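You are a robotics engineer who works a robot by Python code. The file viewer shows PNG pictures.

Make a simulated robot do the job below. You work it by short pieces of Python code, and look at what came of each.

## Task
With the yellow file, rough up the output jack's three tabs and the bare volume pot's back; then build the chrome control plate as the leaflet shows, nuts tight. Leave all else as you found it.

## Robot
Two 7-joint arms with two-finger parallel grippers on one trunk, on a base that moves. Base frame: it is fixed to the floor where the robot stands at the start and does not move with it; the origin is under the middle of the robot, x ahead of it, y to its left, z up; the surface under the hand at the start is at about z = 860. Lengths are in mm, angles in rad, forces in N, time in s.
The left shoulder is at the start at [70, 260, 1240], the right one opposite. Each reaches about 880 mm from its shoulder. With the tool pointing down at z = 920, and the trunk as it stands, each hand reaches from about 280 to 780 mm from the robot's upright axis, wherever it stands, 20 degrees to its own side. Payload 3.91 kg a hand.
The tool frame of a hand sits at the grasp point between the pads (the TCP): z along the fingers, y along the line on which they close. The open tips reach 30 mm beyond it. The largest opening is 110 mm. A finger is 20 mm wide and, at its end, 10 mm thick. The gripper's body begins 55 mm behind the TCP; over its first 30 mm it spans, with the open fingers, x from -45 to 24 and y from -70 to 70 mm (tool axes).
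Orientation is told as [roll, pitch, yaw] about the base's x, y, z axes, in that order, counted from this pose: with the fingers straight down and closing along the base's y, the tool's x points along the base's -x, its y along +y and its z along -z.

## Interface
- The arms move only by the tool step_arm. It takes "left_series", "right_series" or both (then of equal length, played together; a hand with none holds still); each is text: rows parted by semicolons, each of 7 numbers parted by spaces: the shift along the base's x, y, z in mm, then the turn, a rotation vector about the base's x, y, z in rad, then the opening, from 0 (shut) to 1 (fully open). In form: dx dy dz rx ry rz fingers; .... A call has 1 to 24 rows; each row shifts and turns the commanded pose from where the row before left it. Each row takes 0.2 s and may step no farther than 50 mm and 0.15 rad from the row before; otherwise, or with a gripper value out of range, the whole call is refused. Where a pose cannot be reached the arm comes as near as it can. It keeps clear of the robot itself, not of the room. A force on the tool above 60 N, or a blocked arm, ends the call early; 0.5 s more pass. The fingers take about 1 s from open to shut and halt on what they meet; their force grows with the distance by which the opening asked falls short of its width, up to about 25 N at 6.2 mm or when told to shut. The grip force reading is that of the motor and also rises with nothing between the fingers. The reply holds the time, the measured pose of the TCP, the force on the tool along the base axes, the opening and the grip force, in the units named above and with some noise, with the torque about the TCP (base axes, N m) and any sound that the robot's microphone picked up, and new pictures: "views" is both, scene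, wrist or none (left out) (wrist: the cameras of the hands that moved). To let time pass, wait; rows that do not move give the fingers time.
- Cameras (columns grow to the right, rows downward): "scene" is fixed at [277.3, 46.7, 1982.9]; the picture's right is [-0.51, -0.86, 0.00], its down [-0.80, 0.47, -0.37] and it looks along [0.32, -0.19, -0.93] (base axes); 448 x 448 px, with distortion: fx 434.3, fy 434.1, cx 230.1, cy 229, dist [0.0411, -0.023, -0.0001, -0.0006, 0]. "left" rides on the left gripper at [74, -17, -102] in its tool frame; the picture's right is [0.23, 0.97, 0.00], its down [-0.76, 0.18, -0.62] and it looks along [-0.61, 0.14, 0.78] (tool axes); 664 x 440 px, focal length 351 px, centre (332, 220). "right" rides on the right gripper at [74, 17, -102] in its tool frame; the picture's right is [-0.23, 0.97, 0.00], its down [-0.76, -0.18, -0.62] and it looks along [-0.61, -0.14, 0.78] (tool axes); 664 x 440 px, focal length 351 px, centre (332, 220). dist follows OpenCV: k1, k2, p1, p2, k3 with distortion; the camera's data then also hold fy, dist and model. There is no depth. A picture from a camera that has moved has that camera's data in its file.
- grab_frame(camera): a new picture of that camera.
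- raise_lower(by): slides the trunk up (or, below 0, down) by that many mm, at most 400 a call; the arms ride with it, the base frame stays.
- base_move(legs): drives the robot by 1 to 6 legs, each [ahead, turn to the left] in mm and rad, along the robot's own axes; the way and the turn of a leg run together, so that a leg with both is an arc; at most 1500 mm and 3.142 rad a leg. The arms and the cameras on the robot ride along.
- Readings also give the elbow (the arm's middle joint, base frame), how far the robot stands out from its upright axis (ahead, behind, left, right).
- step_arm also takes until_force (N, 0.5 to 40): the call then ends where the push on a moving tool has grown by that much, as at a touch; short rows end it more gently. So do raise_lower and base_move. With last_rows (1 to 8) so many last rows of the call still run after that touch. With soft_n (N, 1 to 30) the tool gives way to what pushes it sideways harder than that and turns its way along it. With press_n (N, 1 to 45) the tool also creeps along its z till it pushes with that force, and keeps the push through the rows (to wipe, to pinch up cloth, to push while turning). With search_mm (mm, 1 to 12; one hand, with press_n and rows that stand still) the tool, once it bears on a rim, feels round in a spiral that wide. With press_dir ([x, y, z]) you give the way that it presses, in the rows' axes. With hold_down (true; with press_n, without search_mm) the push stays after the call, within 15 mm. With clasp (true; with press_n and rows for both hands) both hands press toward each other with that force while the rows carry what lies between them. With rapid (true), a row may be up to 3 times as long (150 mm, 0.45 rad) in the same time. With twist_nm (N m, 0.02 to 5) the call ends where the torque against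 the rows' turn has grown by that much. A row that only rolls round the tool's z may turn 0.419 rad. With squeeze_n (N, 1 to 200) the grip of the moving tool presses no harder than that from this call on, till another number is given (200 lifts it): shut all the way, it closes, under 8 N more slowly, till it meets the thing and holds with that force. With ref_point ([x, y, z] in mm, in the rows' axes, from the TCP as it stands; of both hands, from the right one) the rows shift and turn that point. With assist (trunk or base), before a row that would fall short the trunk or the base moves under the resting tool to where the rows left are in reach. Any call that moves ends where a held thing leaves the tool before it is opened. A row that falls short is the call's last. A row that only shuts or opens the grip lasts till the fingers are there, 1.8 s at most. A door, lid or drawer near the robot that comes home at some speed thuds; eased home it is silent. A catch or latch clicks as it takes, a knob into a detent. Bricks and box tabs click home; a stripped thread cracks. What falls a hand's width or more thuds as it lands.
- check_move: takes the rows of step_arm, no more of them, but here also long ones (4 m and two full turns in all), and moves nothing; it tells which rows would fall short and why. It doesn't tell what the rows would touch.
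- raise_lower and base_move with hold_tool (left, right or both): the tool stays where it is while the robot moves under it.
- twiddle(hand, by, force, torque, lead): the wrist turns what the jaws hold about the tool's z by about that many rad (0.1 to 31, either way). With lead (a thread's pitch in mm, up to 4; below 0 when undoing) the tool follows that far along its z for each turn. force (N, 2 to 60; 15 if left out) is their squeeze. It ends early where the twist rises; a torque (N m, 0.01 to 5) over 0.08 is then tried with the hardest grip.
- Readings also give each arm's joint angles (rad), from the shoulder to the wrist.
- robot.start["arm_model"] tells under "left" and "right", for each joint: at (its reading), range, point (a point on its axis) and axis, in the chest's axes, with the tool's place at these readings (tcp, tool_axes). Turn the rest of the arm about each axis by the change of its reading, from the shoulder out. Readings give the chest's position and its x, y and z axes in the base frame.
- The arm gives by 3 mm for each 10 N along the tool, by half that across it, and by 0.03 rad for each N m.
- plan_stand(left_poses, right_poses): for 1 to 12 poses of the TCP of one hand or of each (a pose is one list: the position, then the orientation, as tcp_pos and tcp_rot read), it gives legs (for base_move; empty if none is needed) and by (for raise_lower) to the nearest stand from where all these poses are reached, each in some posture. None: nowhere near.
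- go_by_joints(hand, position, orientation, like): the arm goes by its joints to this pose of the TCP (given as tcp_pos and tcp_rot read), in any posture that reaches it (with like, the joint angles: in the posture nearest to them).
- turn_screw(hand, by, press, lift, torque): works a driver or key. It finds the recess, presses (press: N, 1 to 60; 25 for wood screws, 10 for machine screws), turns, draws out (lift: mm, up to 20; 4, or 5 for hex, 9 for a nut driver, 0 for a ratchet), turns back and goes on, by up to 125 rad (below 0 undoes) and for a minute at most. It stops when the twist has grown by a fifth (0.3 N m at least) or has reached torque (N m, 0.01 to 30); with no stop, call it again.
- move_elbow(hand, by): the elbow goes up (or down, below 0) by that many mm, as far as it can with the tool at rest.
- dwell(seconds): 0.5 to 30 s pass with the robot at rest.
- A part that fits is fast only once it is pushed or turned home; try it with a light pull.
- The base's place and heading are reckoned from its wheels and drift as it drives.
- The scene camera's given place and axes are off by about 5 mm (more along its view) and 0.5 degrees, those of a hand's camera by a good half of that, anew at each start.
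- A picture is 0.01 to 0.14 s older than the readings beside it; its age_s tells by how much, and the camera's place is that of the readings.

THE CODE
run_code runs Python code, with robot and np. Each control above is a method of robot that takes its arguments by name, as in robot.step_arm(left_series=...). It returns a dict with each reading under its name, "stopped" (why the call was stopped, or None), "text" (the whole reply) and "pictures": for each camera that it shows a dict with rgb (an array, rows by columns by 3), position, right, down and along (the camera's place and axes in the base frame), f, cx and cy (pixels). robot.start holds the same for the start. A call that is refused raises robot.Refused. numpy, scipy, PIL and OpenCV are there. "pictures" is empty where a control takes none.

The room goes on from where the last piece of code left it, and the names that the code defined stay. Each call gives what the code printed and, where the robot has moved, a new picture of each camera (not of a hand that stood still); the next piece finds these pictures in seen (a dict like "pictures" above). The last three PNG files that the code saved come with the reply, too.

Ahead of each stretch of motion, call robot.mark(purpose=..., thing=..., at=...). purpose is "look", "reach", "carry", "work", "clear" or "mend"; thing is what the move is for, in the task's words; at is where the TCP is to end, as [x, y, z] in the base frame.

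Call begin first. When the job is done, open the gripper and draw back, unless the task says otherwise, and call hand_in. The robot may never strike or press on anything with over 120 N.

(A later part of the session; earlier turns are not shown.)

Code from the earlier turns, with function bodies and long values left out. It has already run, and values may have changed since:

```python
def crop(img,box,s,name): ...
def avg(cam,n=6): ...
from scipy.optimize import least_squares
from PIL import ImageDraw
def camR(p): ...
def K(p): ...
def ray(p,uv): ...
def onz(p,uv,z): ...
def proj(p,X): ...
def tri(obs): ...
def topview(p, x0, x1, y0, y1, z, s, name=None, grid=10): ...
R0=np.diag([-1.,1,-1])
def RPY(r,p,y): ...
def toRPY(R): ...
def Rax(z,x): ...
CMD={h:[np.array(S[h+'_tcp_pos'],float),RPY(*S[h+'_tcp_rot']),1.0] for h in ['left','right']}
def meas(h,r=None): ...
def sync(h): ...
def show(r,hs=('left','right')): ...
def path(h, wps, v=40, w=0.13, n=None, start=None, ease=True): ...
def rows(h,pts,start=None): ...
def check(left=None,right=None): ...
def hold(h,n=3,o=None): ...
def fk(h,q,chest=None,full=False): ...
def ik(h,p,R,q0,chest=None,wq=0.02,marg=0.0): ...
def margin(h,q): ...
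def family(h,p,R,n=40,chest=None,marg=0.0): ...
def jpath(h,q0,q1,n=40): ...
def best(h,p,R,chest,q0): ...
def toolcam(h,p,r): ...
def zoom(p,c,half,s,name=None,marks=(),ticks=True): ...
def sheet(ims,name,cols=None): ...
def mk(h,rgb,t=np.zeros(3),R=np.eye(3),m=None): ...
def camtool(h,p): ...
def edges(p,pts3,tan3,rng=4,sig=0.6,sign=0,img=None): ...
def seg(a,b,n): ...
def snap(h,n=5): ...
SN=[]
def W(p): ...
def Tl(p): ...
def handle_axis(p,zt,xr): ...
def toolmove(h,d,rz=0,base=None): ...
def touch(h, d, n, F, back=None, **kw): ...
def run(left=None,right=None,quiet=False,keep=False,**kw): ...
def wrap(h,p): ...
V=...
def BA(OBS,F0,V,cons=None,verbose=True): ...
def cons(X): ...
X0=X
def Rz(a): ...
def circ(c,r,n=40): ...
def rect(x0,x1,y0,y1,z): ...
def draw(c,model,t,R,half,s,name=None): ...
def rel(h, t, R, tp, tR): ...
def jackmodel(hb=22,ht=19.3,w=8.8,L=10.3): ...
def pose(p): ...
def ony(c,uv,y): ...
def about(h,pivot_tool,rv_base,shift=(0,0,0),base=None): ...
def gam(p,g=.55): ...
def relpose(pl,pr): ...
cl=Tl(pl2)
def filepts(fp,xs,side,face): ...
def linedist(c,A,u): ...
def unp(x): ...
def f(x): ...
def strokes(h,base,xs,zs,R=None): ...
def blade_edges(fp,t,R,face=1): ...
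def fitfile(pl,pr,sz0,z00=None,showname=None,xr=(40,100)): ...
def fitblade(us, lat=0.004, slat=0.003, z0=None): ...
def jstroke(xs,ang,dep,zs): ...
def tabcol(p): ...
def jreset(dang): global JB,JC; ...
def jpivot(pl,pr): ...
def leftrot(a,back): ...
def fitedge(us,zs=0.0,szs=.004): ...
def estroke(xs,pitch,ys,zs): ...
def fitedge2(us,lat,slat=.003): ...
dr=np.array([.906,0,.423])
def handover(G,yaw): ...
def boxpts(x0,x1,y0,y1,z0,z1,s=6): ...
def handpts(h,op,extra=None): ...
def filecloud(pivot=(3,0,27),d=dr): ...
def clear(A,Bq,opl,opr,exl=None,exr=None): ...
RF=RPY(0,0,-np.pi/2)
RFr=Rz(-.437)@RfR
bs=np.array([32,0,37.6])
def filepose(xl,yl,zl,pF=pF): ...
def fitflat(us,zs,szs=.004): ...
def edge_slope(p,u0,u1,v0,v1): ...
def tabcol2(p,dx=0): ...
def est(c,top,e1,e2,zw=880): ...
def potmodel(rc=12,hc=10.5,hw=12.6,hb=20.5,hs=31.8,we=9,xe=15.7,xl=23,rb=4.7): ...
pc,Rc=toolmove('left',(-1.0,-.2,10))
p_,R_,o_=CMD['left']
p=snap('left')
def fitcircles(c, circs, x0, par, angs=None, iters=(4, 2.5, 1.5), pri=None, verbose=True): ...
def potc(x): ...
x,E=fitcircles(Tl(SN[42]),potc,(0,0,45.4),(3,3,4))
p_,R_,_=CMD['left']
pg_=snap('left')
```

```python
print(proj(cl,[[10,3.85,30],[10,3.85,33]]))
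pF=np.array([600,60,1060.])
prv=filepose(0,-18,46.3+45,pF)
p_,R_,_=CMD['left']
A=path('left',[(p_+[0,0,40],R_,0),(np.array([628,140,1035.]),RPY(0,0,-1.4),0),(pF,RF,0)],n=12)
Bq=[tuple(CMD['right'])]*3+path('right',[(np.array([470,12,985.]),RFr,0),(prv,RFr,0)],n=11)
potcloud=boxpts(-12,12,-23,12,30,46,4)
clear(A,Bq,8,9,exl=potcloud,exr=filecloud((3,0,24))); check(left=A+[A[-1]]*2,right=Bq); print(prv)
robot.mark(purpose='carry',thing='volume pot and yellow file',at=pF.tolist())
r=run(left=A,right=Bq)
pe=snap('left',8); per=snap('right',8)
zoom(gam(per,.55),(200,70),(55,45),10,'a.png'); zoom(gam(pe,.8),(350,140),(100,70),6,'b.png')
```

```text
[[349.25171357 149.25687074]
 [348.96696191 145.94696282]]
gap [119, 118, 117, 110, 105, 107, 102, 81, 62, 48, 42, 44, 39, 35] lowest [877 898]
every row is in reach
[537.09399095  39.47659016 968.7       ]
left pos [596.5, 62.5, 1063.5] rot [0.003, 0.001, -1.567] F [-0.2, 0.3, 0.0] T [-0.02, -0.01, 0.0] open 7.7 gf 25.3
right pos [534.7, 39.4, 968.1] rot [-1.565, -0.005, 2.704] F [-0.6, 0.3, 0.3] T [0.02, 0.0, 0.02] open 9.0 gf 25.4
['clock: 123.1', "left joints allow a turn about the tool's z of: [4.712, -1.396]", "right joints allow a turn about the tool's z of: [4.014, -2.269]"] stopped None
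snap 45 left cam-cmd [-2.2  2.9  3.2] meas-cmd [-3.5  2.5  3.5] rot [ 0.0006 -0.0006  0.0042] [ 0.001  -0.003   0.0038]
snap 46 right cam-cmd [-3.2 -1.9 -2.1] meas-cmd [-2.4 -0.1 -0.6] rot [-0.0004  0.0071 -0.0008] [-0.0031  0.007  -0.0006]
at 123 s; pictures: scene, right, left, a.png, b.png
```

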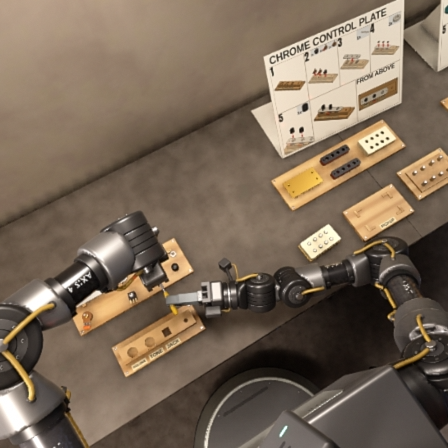

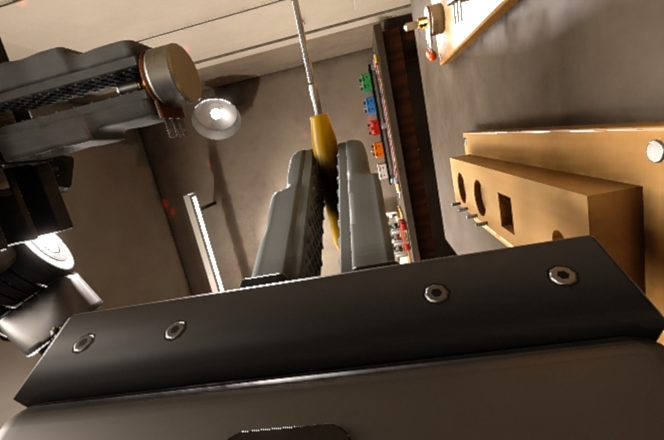

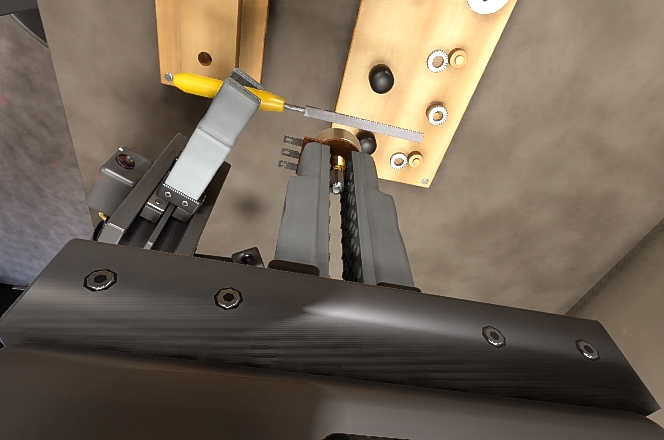

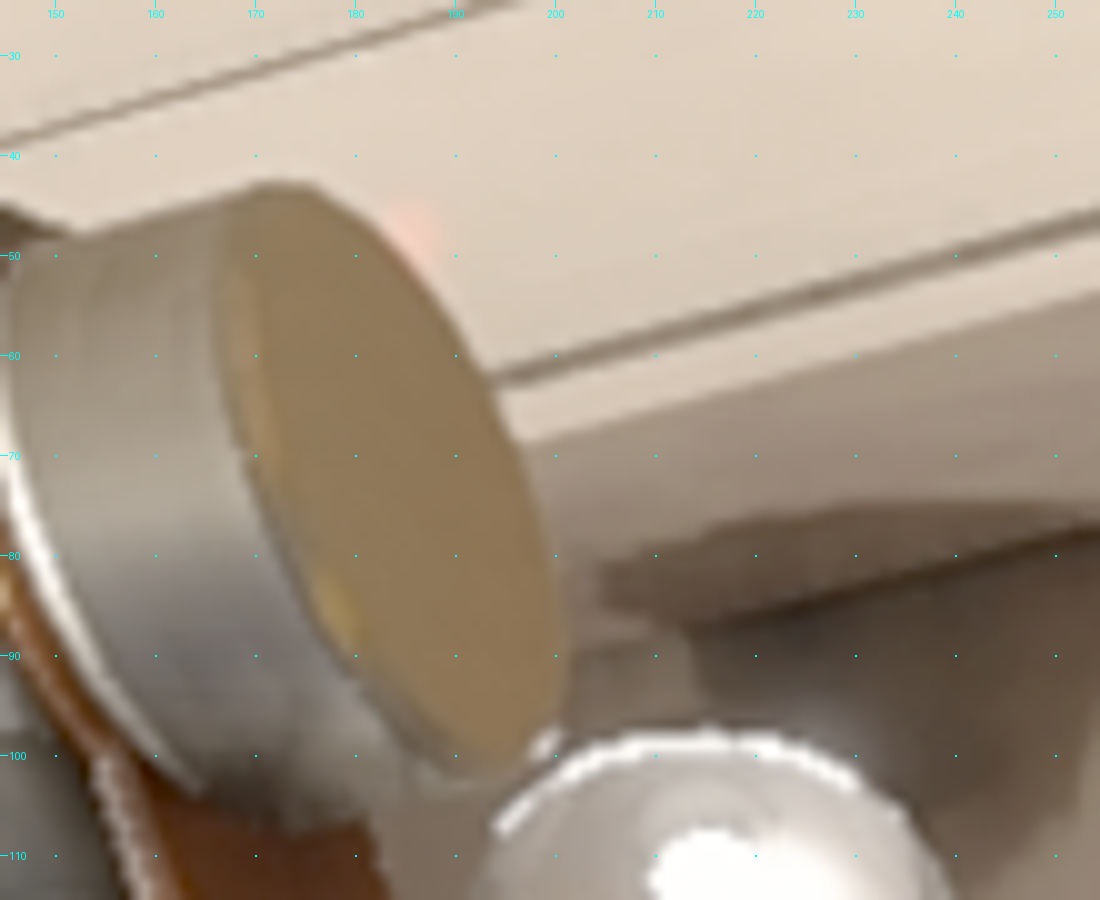

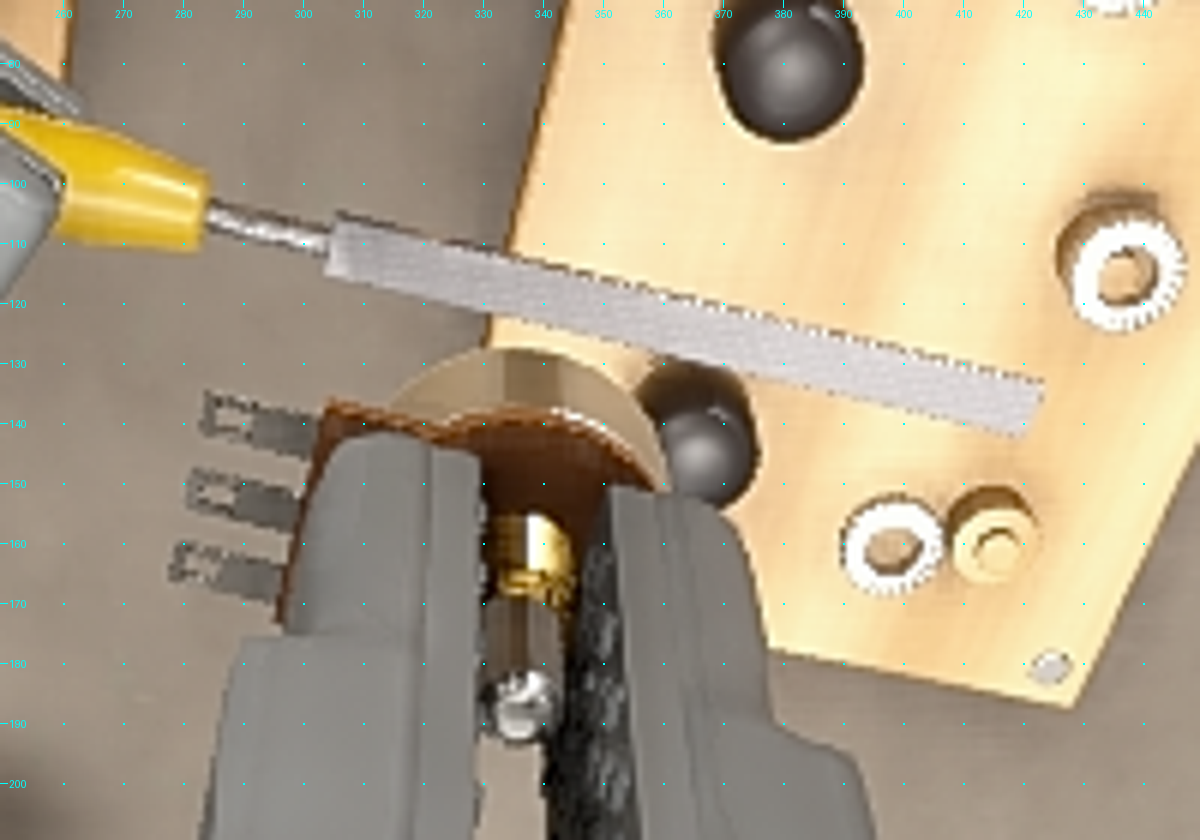

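```python
t,R=relpose(pe,per); print('dir',R@dr,'start',R@bs+t,'normal',R@[0,1,0])
Bf,c=fitflat([(305.5,106),(303.5,115),(423.5,134),(420,142)],(R@dr)[2]+.003)
cRL=mk('right',per['rgb'],t,R)
sheet([zoom(gam(per,.55),(150,90),(70,55),7),draw(gam(cRL,.55),potmodel(),np.array([0,0,46.]),R0@Rz(np.pi/2),(70,55),7)],'a.png',1)
```

```text
dir [-0.00488388  0.99983144  0.0088451 ] start [ -3.7455345  -18.13159692  96.29219062] normal [-0.00250815 -0.00885847  0.99995762]
[ -2.423 -16.464  91.875  -0.015   0.012] [-0.2 -0.5  0.3  0.5  0.1 -0.5 -0.1  0.5 -0. ] at y=0 [-2.67  0.   92.07]
at 123 s; pictures: a.png
```

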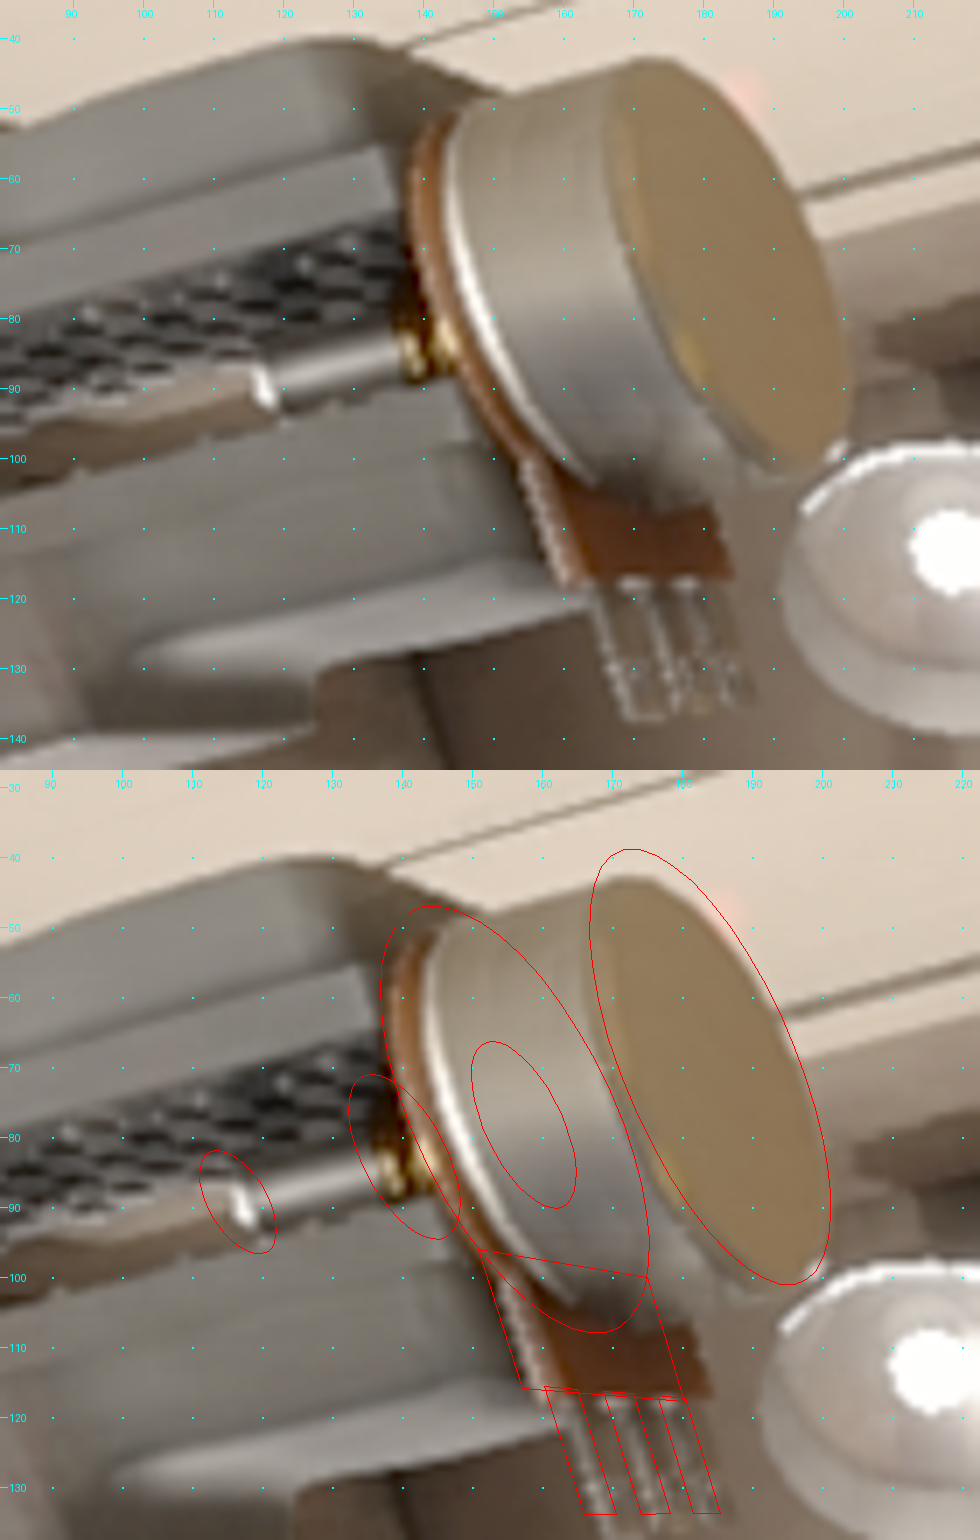

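```python
JB=(CMD['right'][0].copy(),CMD['right'][1].copy()); JC=JB[0]+np.array([-t[1],-3.2-t[0],0]); print(JC-JB[0])
y0=3.2; PT=-.024
robot.mark(purpose='work',thing="volume pot's back",at=(JB[0]+[0,y0,48]).round(1).tolist())
r=run(right=estroke([0]*4,np.linspace(PT/4,PT,4),np.linspace(y0/4,y0,4),[8,22,35,42]),quiet=True)
r=run(right=estroke([0]*10,[PT]*10,[y0]*10,42+1.2*np.arange(1,11)),until_force=2.5,keep=(0,0,1))
def zcur(pt,y): return CMD['right'][0][2]-estroke([0],[pt],[y],[0])[0][0][2]
print(zcur(PT,y0))
pf=snap('left'); pfr=snap('right')
zoom(gam(pf,.8),(370,150),(100,50),7,'b.png'); zoom(gam(pfr,.55),(290,60),(70,55),7,'a.png')
```

```text
[63.13120853 20.85791547  0.        ]
right pos [535.7, 42.2, 1017.5] rot [-1.567, 0.009, 2.703] F [-0.4, -0.2, -0.4] T [0.02, 0.02, 0.0] open 9.0 gf 24.8
['clock: 126.8', "right joints allow a turn about the tool's z of: [3.84, -2.269]", "stopped in row 10 (right hand): the force on the tool changed by as much as was asked; the commanded pose now lies on the row's line, as far along as the tool got"] stopped stopped in row 10 (right hand): the force on the tool changed by as much as was asked; the commanded pose now lies on the row's line, as far along as the tool got
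50.31500355469257
snap 47 left cam-cmd [-1.5  2.   3.6] meas-cmd [-3.   2.6  4. ] rot [ 0.0012 -0.0007  0.0059] [ 0.001  -0.003   0.0038]
snap 48 right cam-cmd [-2.2 -1.6 -1.4] meas-cmd [-1.4 -0.5  0. ] rot [-0.0065  0.0161 -0.0009] [-0.0072  0.0175 -0.0017]
at 127 s; pictures: scene, right, b.png, a.png
```

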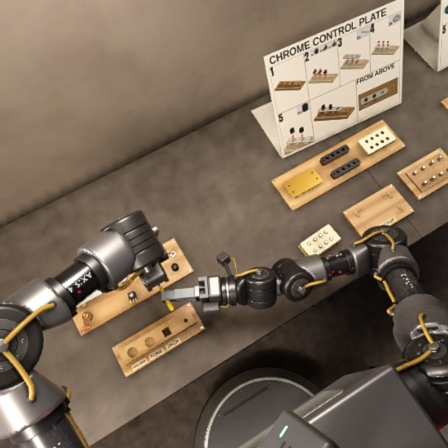

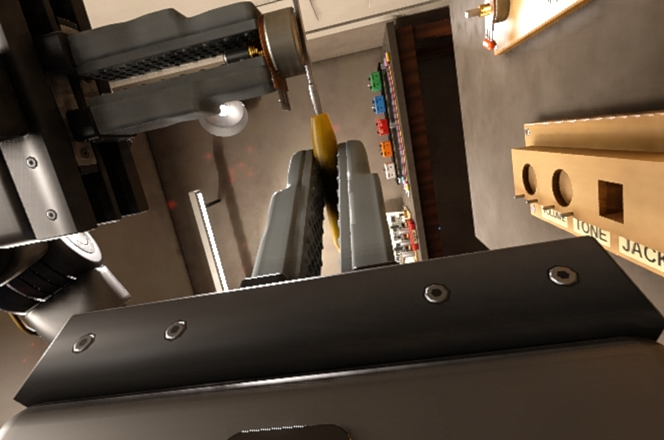

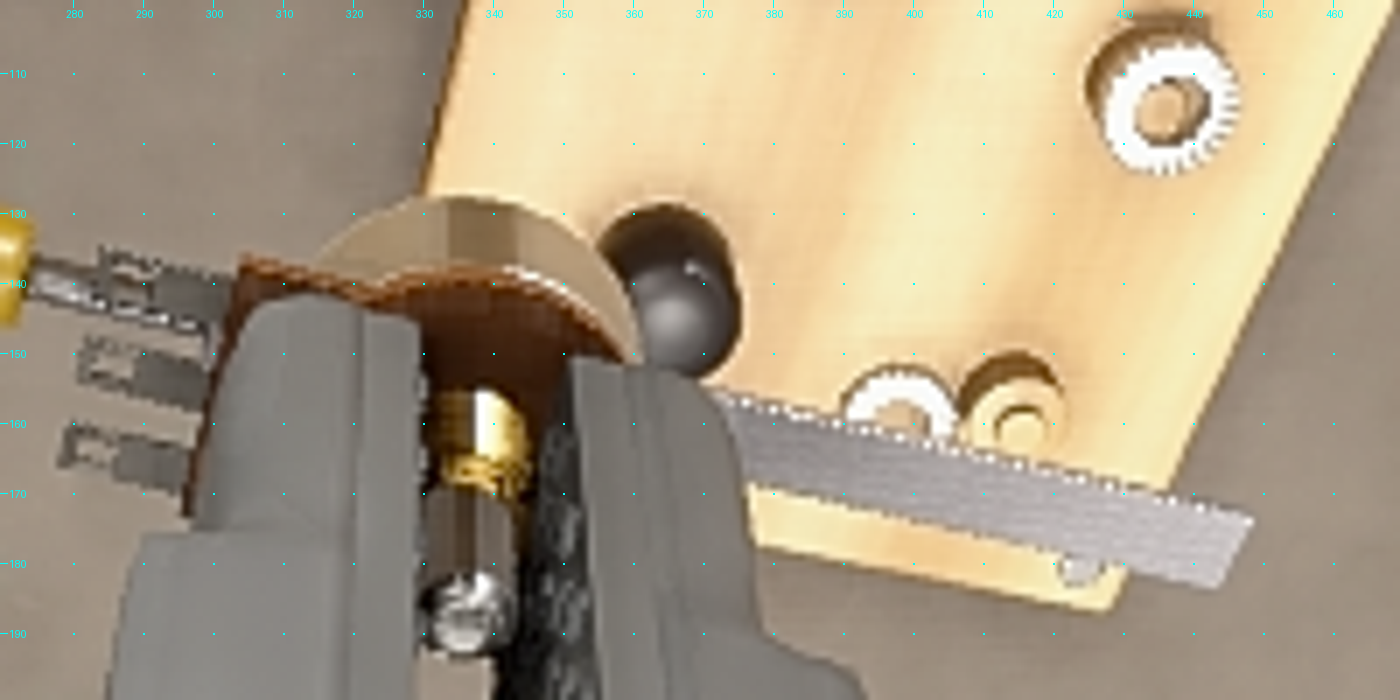

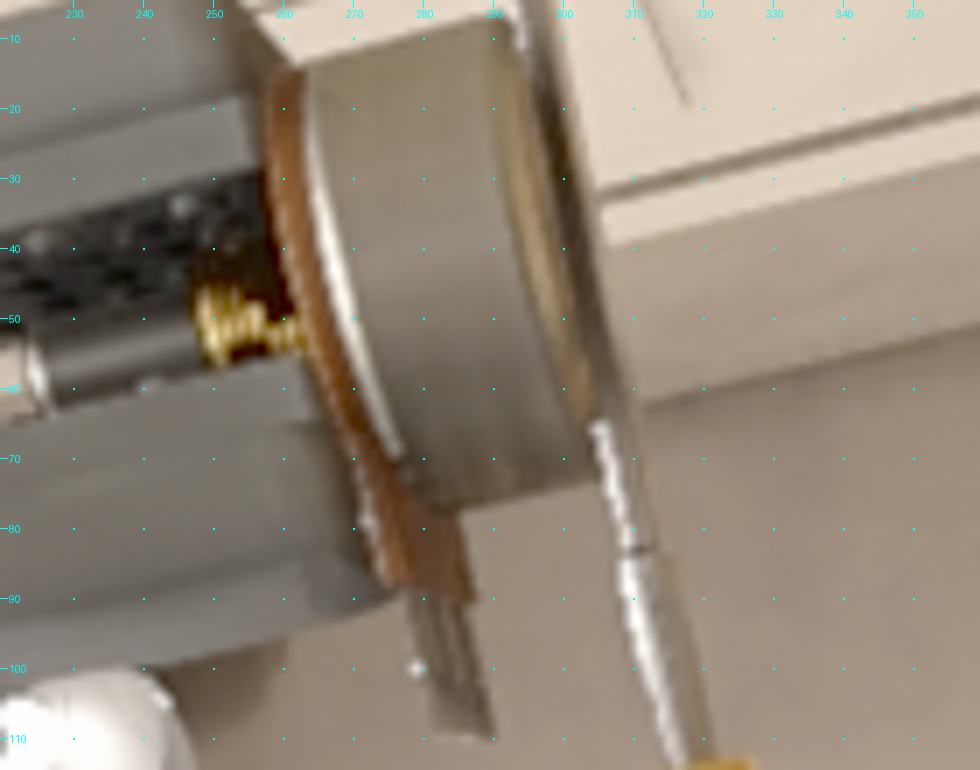

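```python
t2,R2=relpose(pf,pfr); sl=(R2@dr)[2]+.003; print(R2@dr,R2@bs+t2,R2@[0,1,0])
print(onz(cl,(448.5,173.5),46),onz(cl,(443,183.5),46))
PT2=PT+(-.013-sl); print(PT2)
pat=[-10,-21,-10,0]
xs=[0,0]+pat*17+[-6,-6]
ys=np.r_[0,0,np.interp(np.arange(68),[0,6,22,26,54,58,67],[0,0,8.5,8.5,-8.5,-8.5,0]),0,0]+y0
robot.mark(purpose='work',thing="volume pot's back",at=CMD['right'][0].round(1).tolist())
pt_now,y_now=PT,y0
for k in range(3):
    z_=zcur(pt_now,y_now); sl_=slice(24*k,24*k+24)
    r=run(right=estroke(xs[sl_],[PT2]*24,ys[sl_],[z_]*24),press_n=4,press_dir=[0,0,1],keep=(0,0,1))
    pt_now,y_now=PT2,ys[sl_][-1]; print(r['left_force'],r['left_ft_torque'],zcur(pt_now,y_now))
    q=snap('left',3); qr=snap('right',3)
    if r['stopped']: break
z_=zcur(pt_now,y_now)
robot.mark(purpose='clear',thing="volume pot's back",at=(CMD['right'][0]-[0,0,47]).round(1).tolist())
r=run(right=estroke([-6,-5,-3,-1,0],[PT2]*5,[y0]*5,z_-np.array([3,12,27,41,48])))
pg=snap('left',8); pgr=snap('right',8)
sheet([zoom(gam(q,.55),(180,70),(45,45),8) for q in (per,pgr)],'a.png'); zoom(gam(pg,.8),(350,140),(100,70),6,'b.png')
```

```text
[-0.00621465  0.9998487  -0.00538172] [ -0.1826227  -17.61195703  46.78924744] [-0.00802562  0.0053324   0.99995358]
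[ 0.56624273 57.0412299  46.        ] [-5.38523462 56.83262526 46.        ]
-0.03461827662141541
right pos [515.1, 50.1, 1019.2] rot [-1.573, 0.017, 2.699] F [1.2, 0.2, -3.7] T [-0.08, 0.36, -0.05] open 9.1 gf 25.2
['clock: 132.1', "right joints allow a turn about the tool's z of: [3.84, -2.094]"] stopped None
[-1.5, 0.7, 3.1] [0.07, -0.03, 0.0] 52.685057141555376
snap 49 left cam-cmd [-1.8  2.5  2.8] meas-cmd [-3.5  2.5  3.5] rot [ 0.0023 -0.0011  0.0043] [ 0.003  -0.001   0.0048]
snap 50 right cam-cmd [-2.9 -1.4 -0.9] meas-cmd [-1.  -0.5  0. ] rot [-0.0059  0.0172 -0.0028] [-0.0051  0.0183 -0.0057]
right pos [513.6, 38.3, 1019.7] rot [-1.572, 0.018, 2.701] F [1.1, 0.1, -3.7] T [-0.08, 0.34, -0.05] open 9.1 gf 24.6
['clock: 137.3', "right joints allow a turn about the tool's z of: [3.84, -2.094]"] stopped None
[-1.5, 0.1, 3.0] [-0.03, 0.03, 0.0] 53.185057141555376
snap 51 left cam-cmd [-2.1  2.2  3. ] meas-cmd [-3.9  2.1  3.7] rot [ 0.0011 -0.0014  0.0034] [ 0.001  -0.003   0.0038]
snap 52 right cam-cmd [-3.  -2.3 -0.9] meas-cmd [-2.5 -1.3  0. ] rot [-0.0076  0.0166 -0.0035] [-0.0065  0.0178 -0.0037]
right pos [530.7, 41.1, 1019.7] rot [-1.573, 0.022, 2.699] F [1.7, -1.0, -5.1] T [-0.11, 0.37, -0.04] open 9.1 gf 25.0
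['clock: 142.3', "right joints allow a turn about the tool's z of: [3.84, -2.269]"] stopped None
[-2.4, 0.2, 4.2] [-0.02, 0.05, -0.01] 53.185057141555376
snap 53 left cam-cmd [-2.1  2.2  3.5] meas-cmd [-3.5  2.   3.1] rot [ 0.001  -0.0018  0.0035] [ 0.001  -0.003   0.0038]
snap 54 right cam-cmd [-1.5 -3.1 -1.6] meas-cmd [-0.4 -1.6  0. ] rot [-0.0068  0.0148 -0.004 ] [-0.0073  0.0138 -0.0057]
right pos [536.0, 41.5, 971.3] rot [-1.581, 0.03, 2.702] F [0.1, 0.0, 0.3] T [0.01, 0.03, 0.03] open 9.0 gf 25.6
['clock: 143.7', "right joints allow a turn about the tool's z of: [4.014, -2.094]"] stopped None
snap 55 left cam-cmd [-1.5  2.2  3.6] meas-cmd [-2.   1.2  2.2] rot [ 0.0012 -0.0027  0.0052] [ 0.001  -0.003   0.0038]
snap 56 right cam-cmd [-1.8 -2.2 -0.6] meas-cmd [-1.1 -1.2 -0.4] rot [-0.0035  0.0049 -0.0021] [-0.0035  0.0031 -0.0025]
at 144 s; pictures: scene, right, a.png, b.png
```

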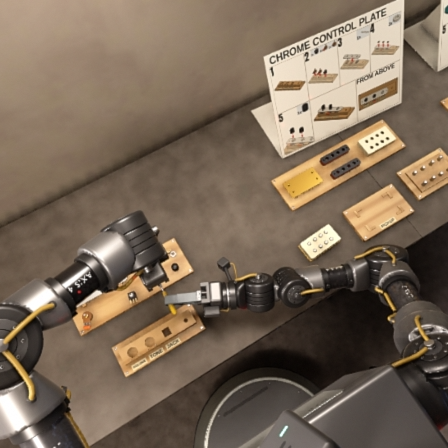

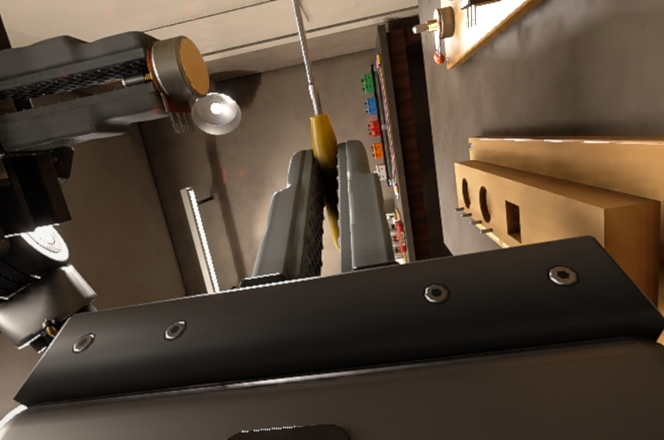

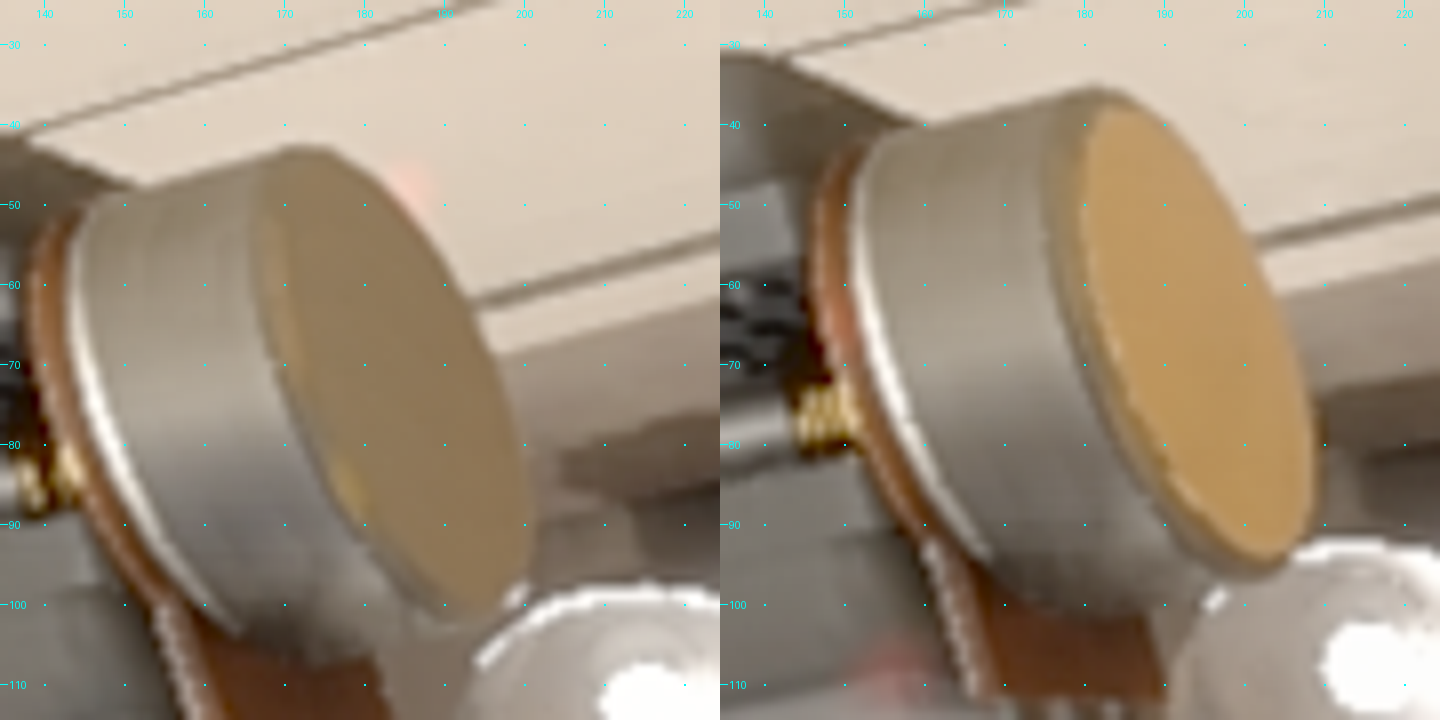

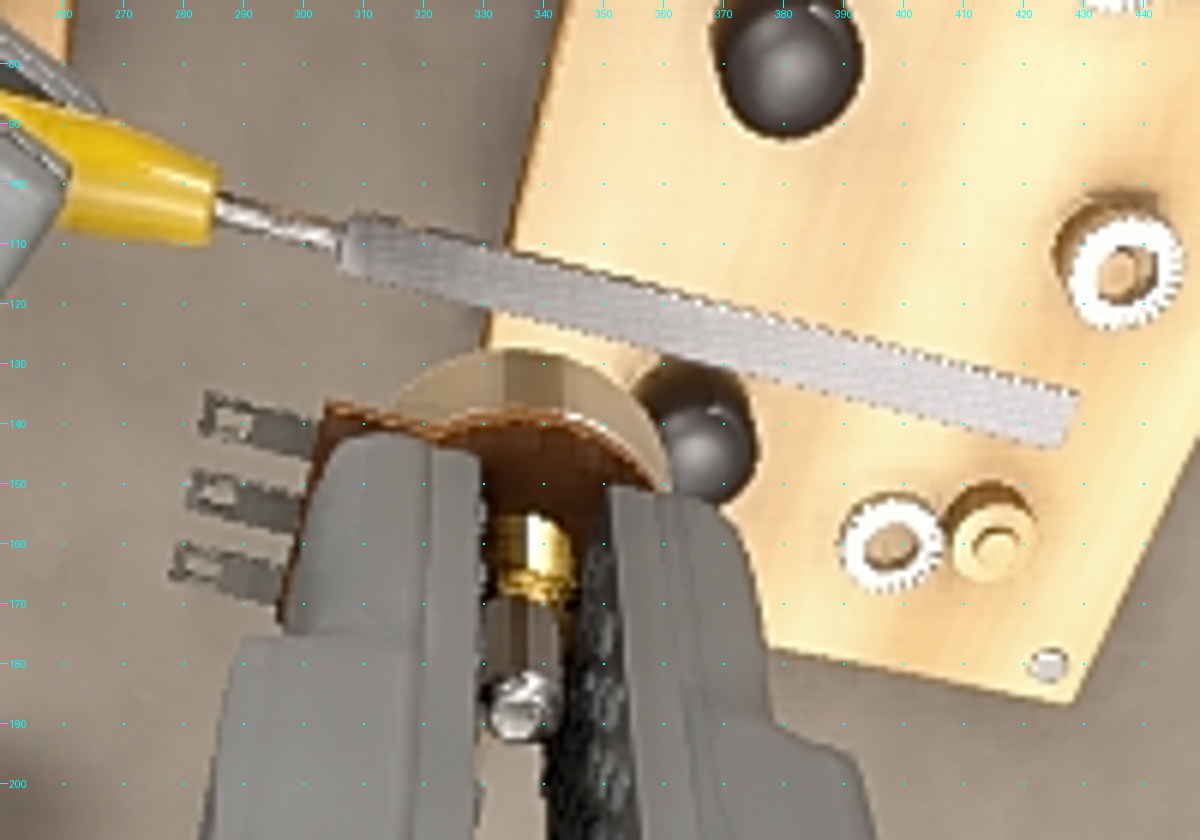

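```python
OFF=np.array([-2.5,2.1,3.2])
RJ=RPY(0,0,-np.pi/2+.011); pv1=np.array([502,196.5,962.])-OFF
Bq=path('right',[(np.array([505,-30,1005.]),RFr,0),(np.array([500,-90,1020.]),RFr,0)],n=8)
A=[tuple(CMD['left'])]*2+path('left',[(np.array([560,150,1040.]),RF,0),(pv1+[0,0,22],RJ,0),(pv1,RJ,0)],n=11)
clear(A,Bq,8,9,exl=potcloud,exr=filecloud((3,0,24))); check(left=A,right=Bq+[Bq[-1]]*5)
robot.mark(purpose='carry',thing='volume pot',at=[502,196.5,926])
r=run(left=A,right=Bq)
pv1s=snap('left',8)
zoom(pv1s,(335,110),(130,110),5,'a.png')
```

```text
gap [32, 28, 42, 78, 114, 137, 163, 183, 193, 202, 205, 203, 203] lowest [912 904]
every row is in reach
left pos [500.1, 195.6, 960.4] rot [0.004, -0.001, -1.555] F [-0.7, -0.4, -0.1] T [0.03, 0.0, 0.02] open 8.0 gf 24.9
right pos [498.4, -90.6, 1020.1] rot [-1.569, -0.002, 2.707] F [-0.4, -0.5, -0.9] T [-0.03, 0.05, -0.02] open 9.0 gf 25.1
['clock: 146.7', "left joints allow a turn about the tool's z of: [4.712, -1.222]", "right joints allow a turn about the tool's z of: [3.665, -2.269]"] stopped None
snap 57 left cam-cmd [-3.   2.1  3.9] meas-cmd [-4.4  1.2  1.6] rot [ 0.0015 -0.0036  0.0035] [-0.0009 -0.004   0.0048]
at 147 s; pictures: scene, right, left, a.png
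```

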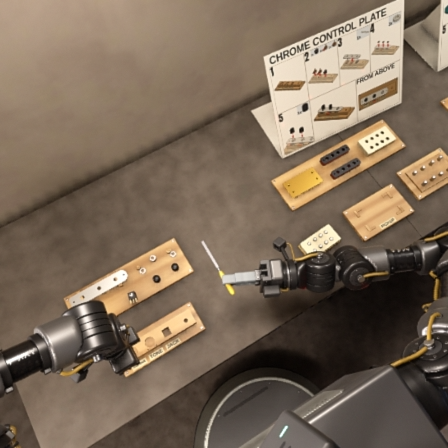

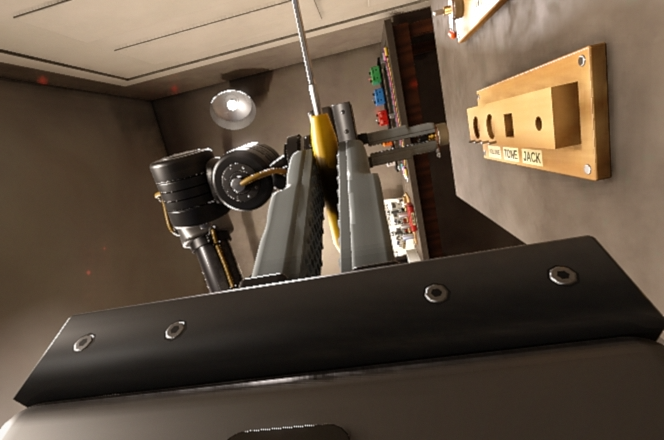

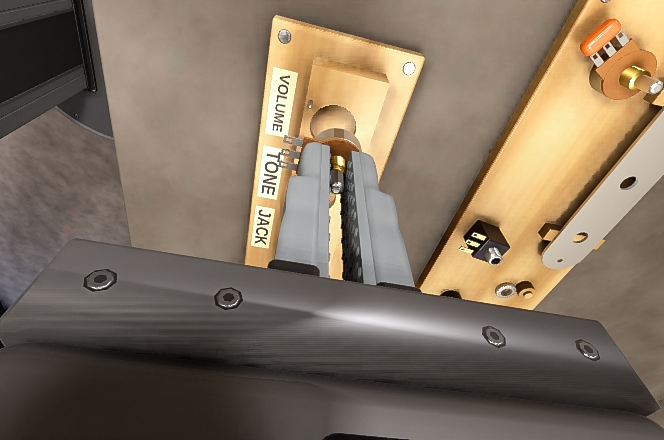

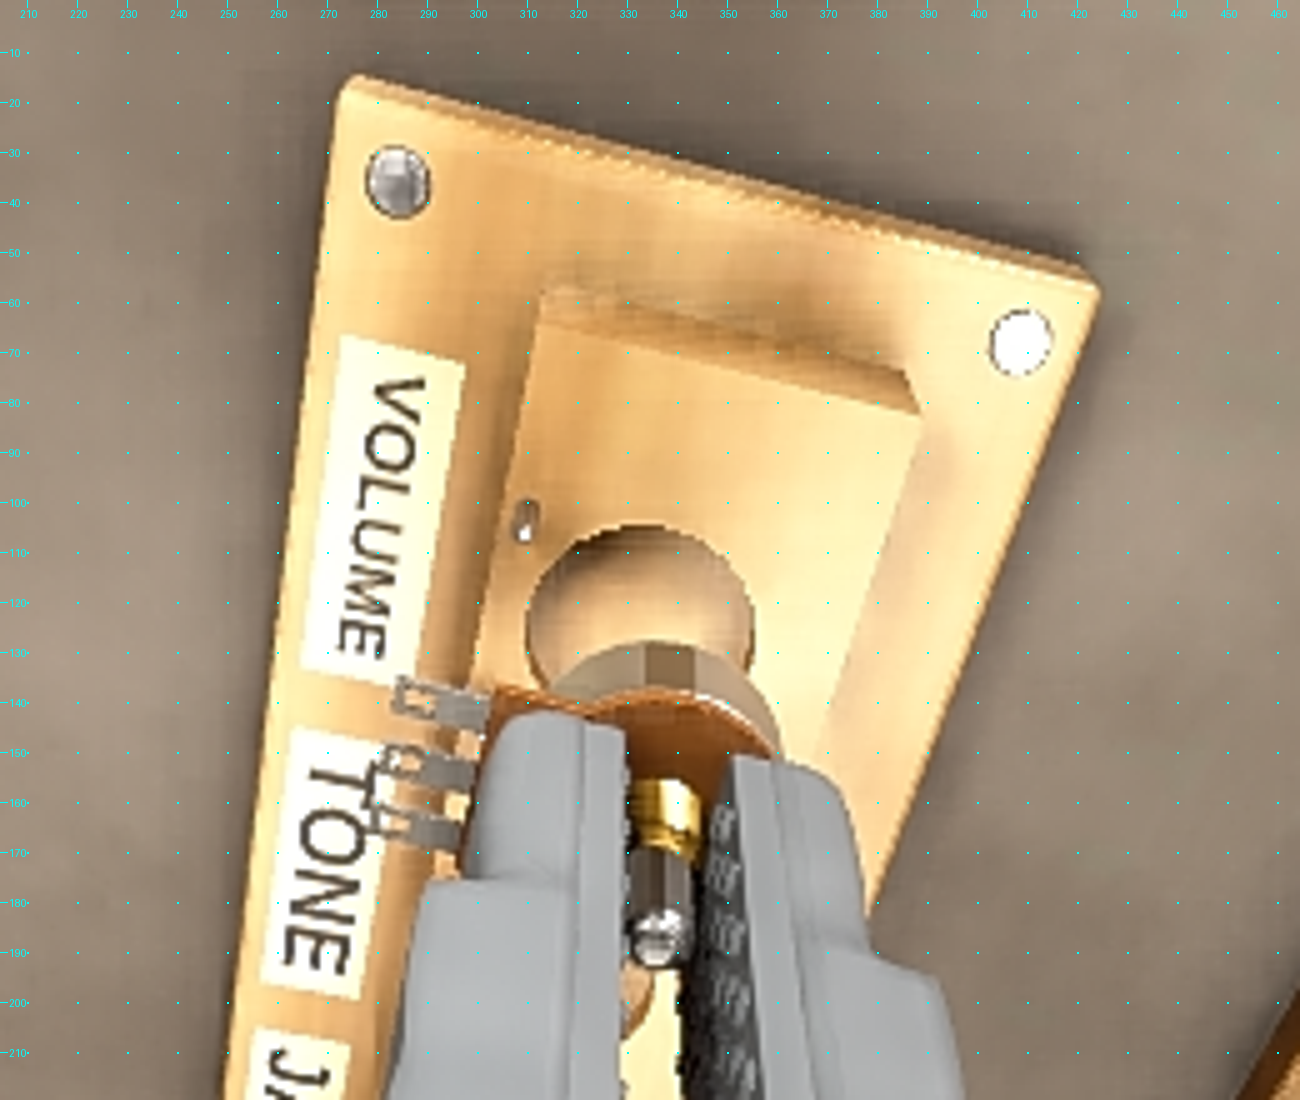

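```python
pv1r=snap('right',8)
zoom(pv1r,(535,112),(80,75),8,'a.png'); zoom(SN[25],(535,45),(130,45),5,'b.png'); zoom(SN[27],(540,48),(124,48),5,'c.png')
```

```text
snap 58 right cam-cmd [-3.3 -1.5 -0.8] meas-cmd [-1.6 -0.6  0.1] rot [0.0013 0.0049 0.0031] [-0.0008  0.0026  0.0024]
at 147 s; pictures: a.png, b.png, c.png
```

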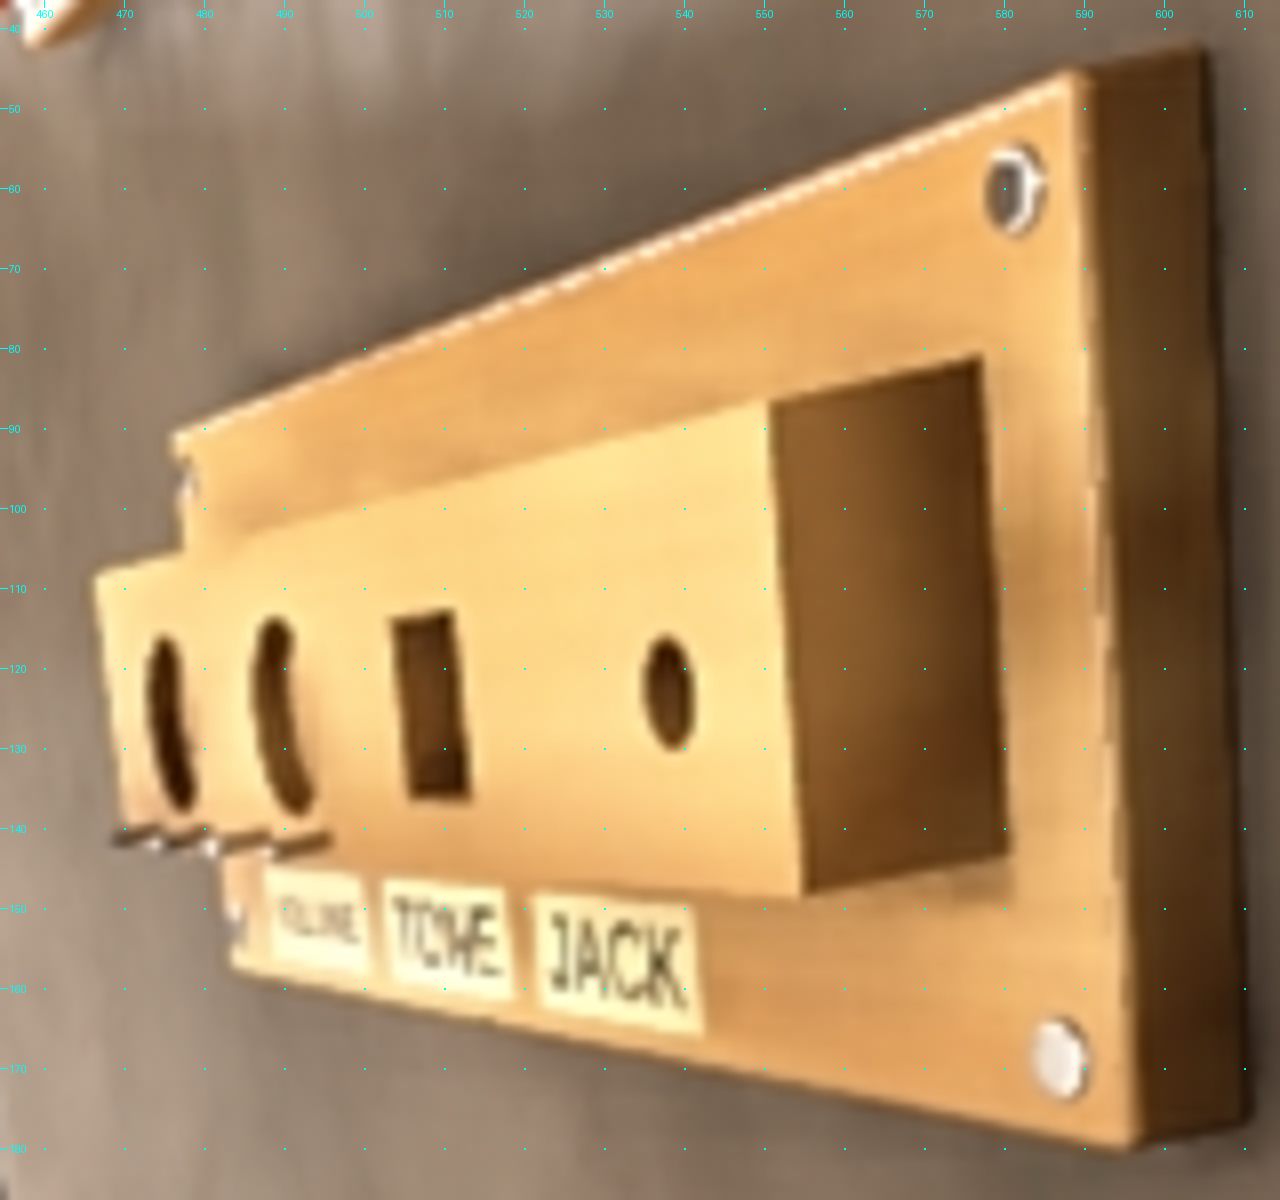

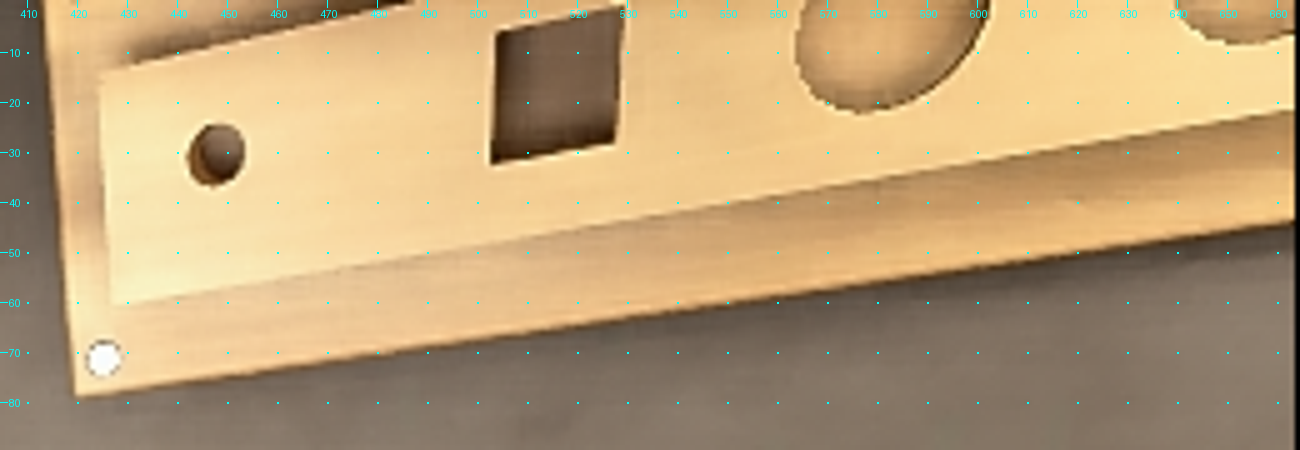

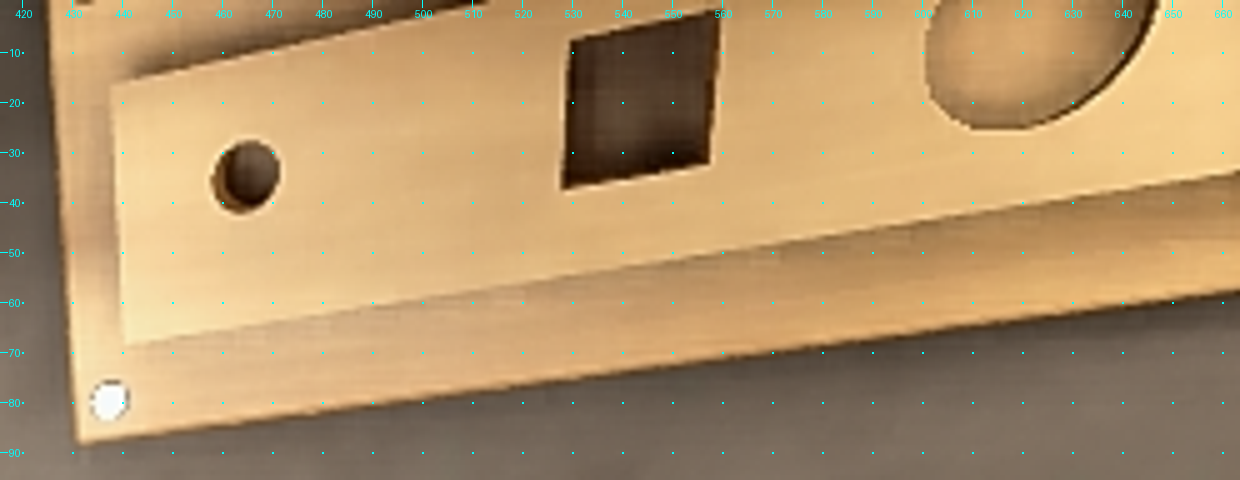

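```python
for k in (25,27,41,42,57,58,40,33):
    p=SN[k]; p['tool']=pose(p); V['S%d'%k]=p
def autopick(v,X,r0,a0=0,a1=2*np.pi*.97,rs=.3,its=(5,3,2)):
    c=W(V[v]); x,E=fitcircles(c,lambda x:[((x[0],x[1],X[2]),x[2],a0,a1)],(X[0],X[1],r0),(5,5,rs),iters=its,verbose=False)
    return proj(c,(x[0],x[1],X[2])),x,E
F1={k:tuple(v) for k,v in X0.items()}
F1.update({'j_nl':(466,229.5,868.2),'j_nr':(468,23,868.2),'b_fl':(525,224,885),'b_nl':(485,223,885),'b_fr':(527,28,885),'b_nr':(487,28,885),'q_fr':(513,94,885),'q_fl':(513,113,885),'q_nr':(494,94,885),'q_nl':(494,113,885),'hole':(504,49,885),'pv':(502,196.5,885),'pt':(502.5,149.5,885)})
O2=[('j_nl','S57',(284.3,35.8)),('j_fl','S57',(408.7,68)),('b_fl','S57',(388.7,82.3)),('b_nl','S57',(312.3,64)),('b_fl','L0',(132.8,76.2)),('b_nl','L0',(125.7,16.2)),
('j_fr','S58',(581.3,60)),('j_nr','S58',(587,168.7)),('b_fr','S58',(550.5,86.5)),('b_nr','S58',(555,148.5)),('b_fl','S58',(466.2,108.3)),('q_fl','S58',(503.2,113.8)),('q_fr','S58',(511.2,112.5)),('q_nl','S58',(505.5,136.3)),('q_nr','S58',(513.5,136.7)),('hole','S58',(538,123)),
('j_fr','S25',(425,71.2)),('s_nr','S25',(388.9,148.9)),('b_fr','S25',(426.3,60.7)),('b_nr','S25',(424,14)),('q_nr','S25',(503.7,6)),('q_fr','S25',(502.4,32.3)),('q_fl','S25',(527.4,28)),('hole','S25',(447.6,30.3)),
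('j_fr','S27',(437.2,79.5)),('s_nr','S27',(395.7,163.7)),('b_fr','S27',(440.2,68.4)),('b_nr','S27',(437.4,16.8)),('q_nr','S27',(529.3,7.5)),('q_fr','S27',(527.7,37.4)),('q_fl','S27',(557.4,32)),('q_nl','S27',(559.7,1)),('hole','S27',(464.7,34.7)),
('vs','S40',(511.5,231.7)),('ts','S40',(627.8,234.3))]
O2=[(a,b,np.array(c,float)) for a,b,c in O2]
ims=[]
for k,v in [('s_fl','S41'),('s_fl','S42'),('j_fr','S41'),('j_fr','S42'),('j_fr','S33'),('j_nr','S33'),('s_fr','S33'),('h1','S41'),('h1','S42'),('h1','S40'),('h2','S40'),('ts','S41'),('ts','S42'),('ts','S57'),('vs','S41')]:
    u=proj(W(V[v]),F1[k]); I=zoom(V[v],u,13,8); ImageDraw.Draw(I).text((100,195),v+' '+k,fill=(255,0,0)); ims.append((k,v,int(round(u[0]-13)),int(round(u[1]-13)),I))
sheet([i[-1] for i in ims],'a.png',6)
```

```text
at 147 s; pictures: a.png
```

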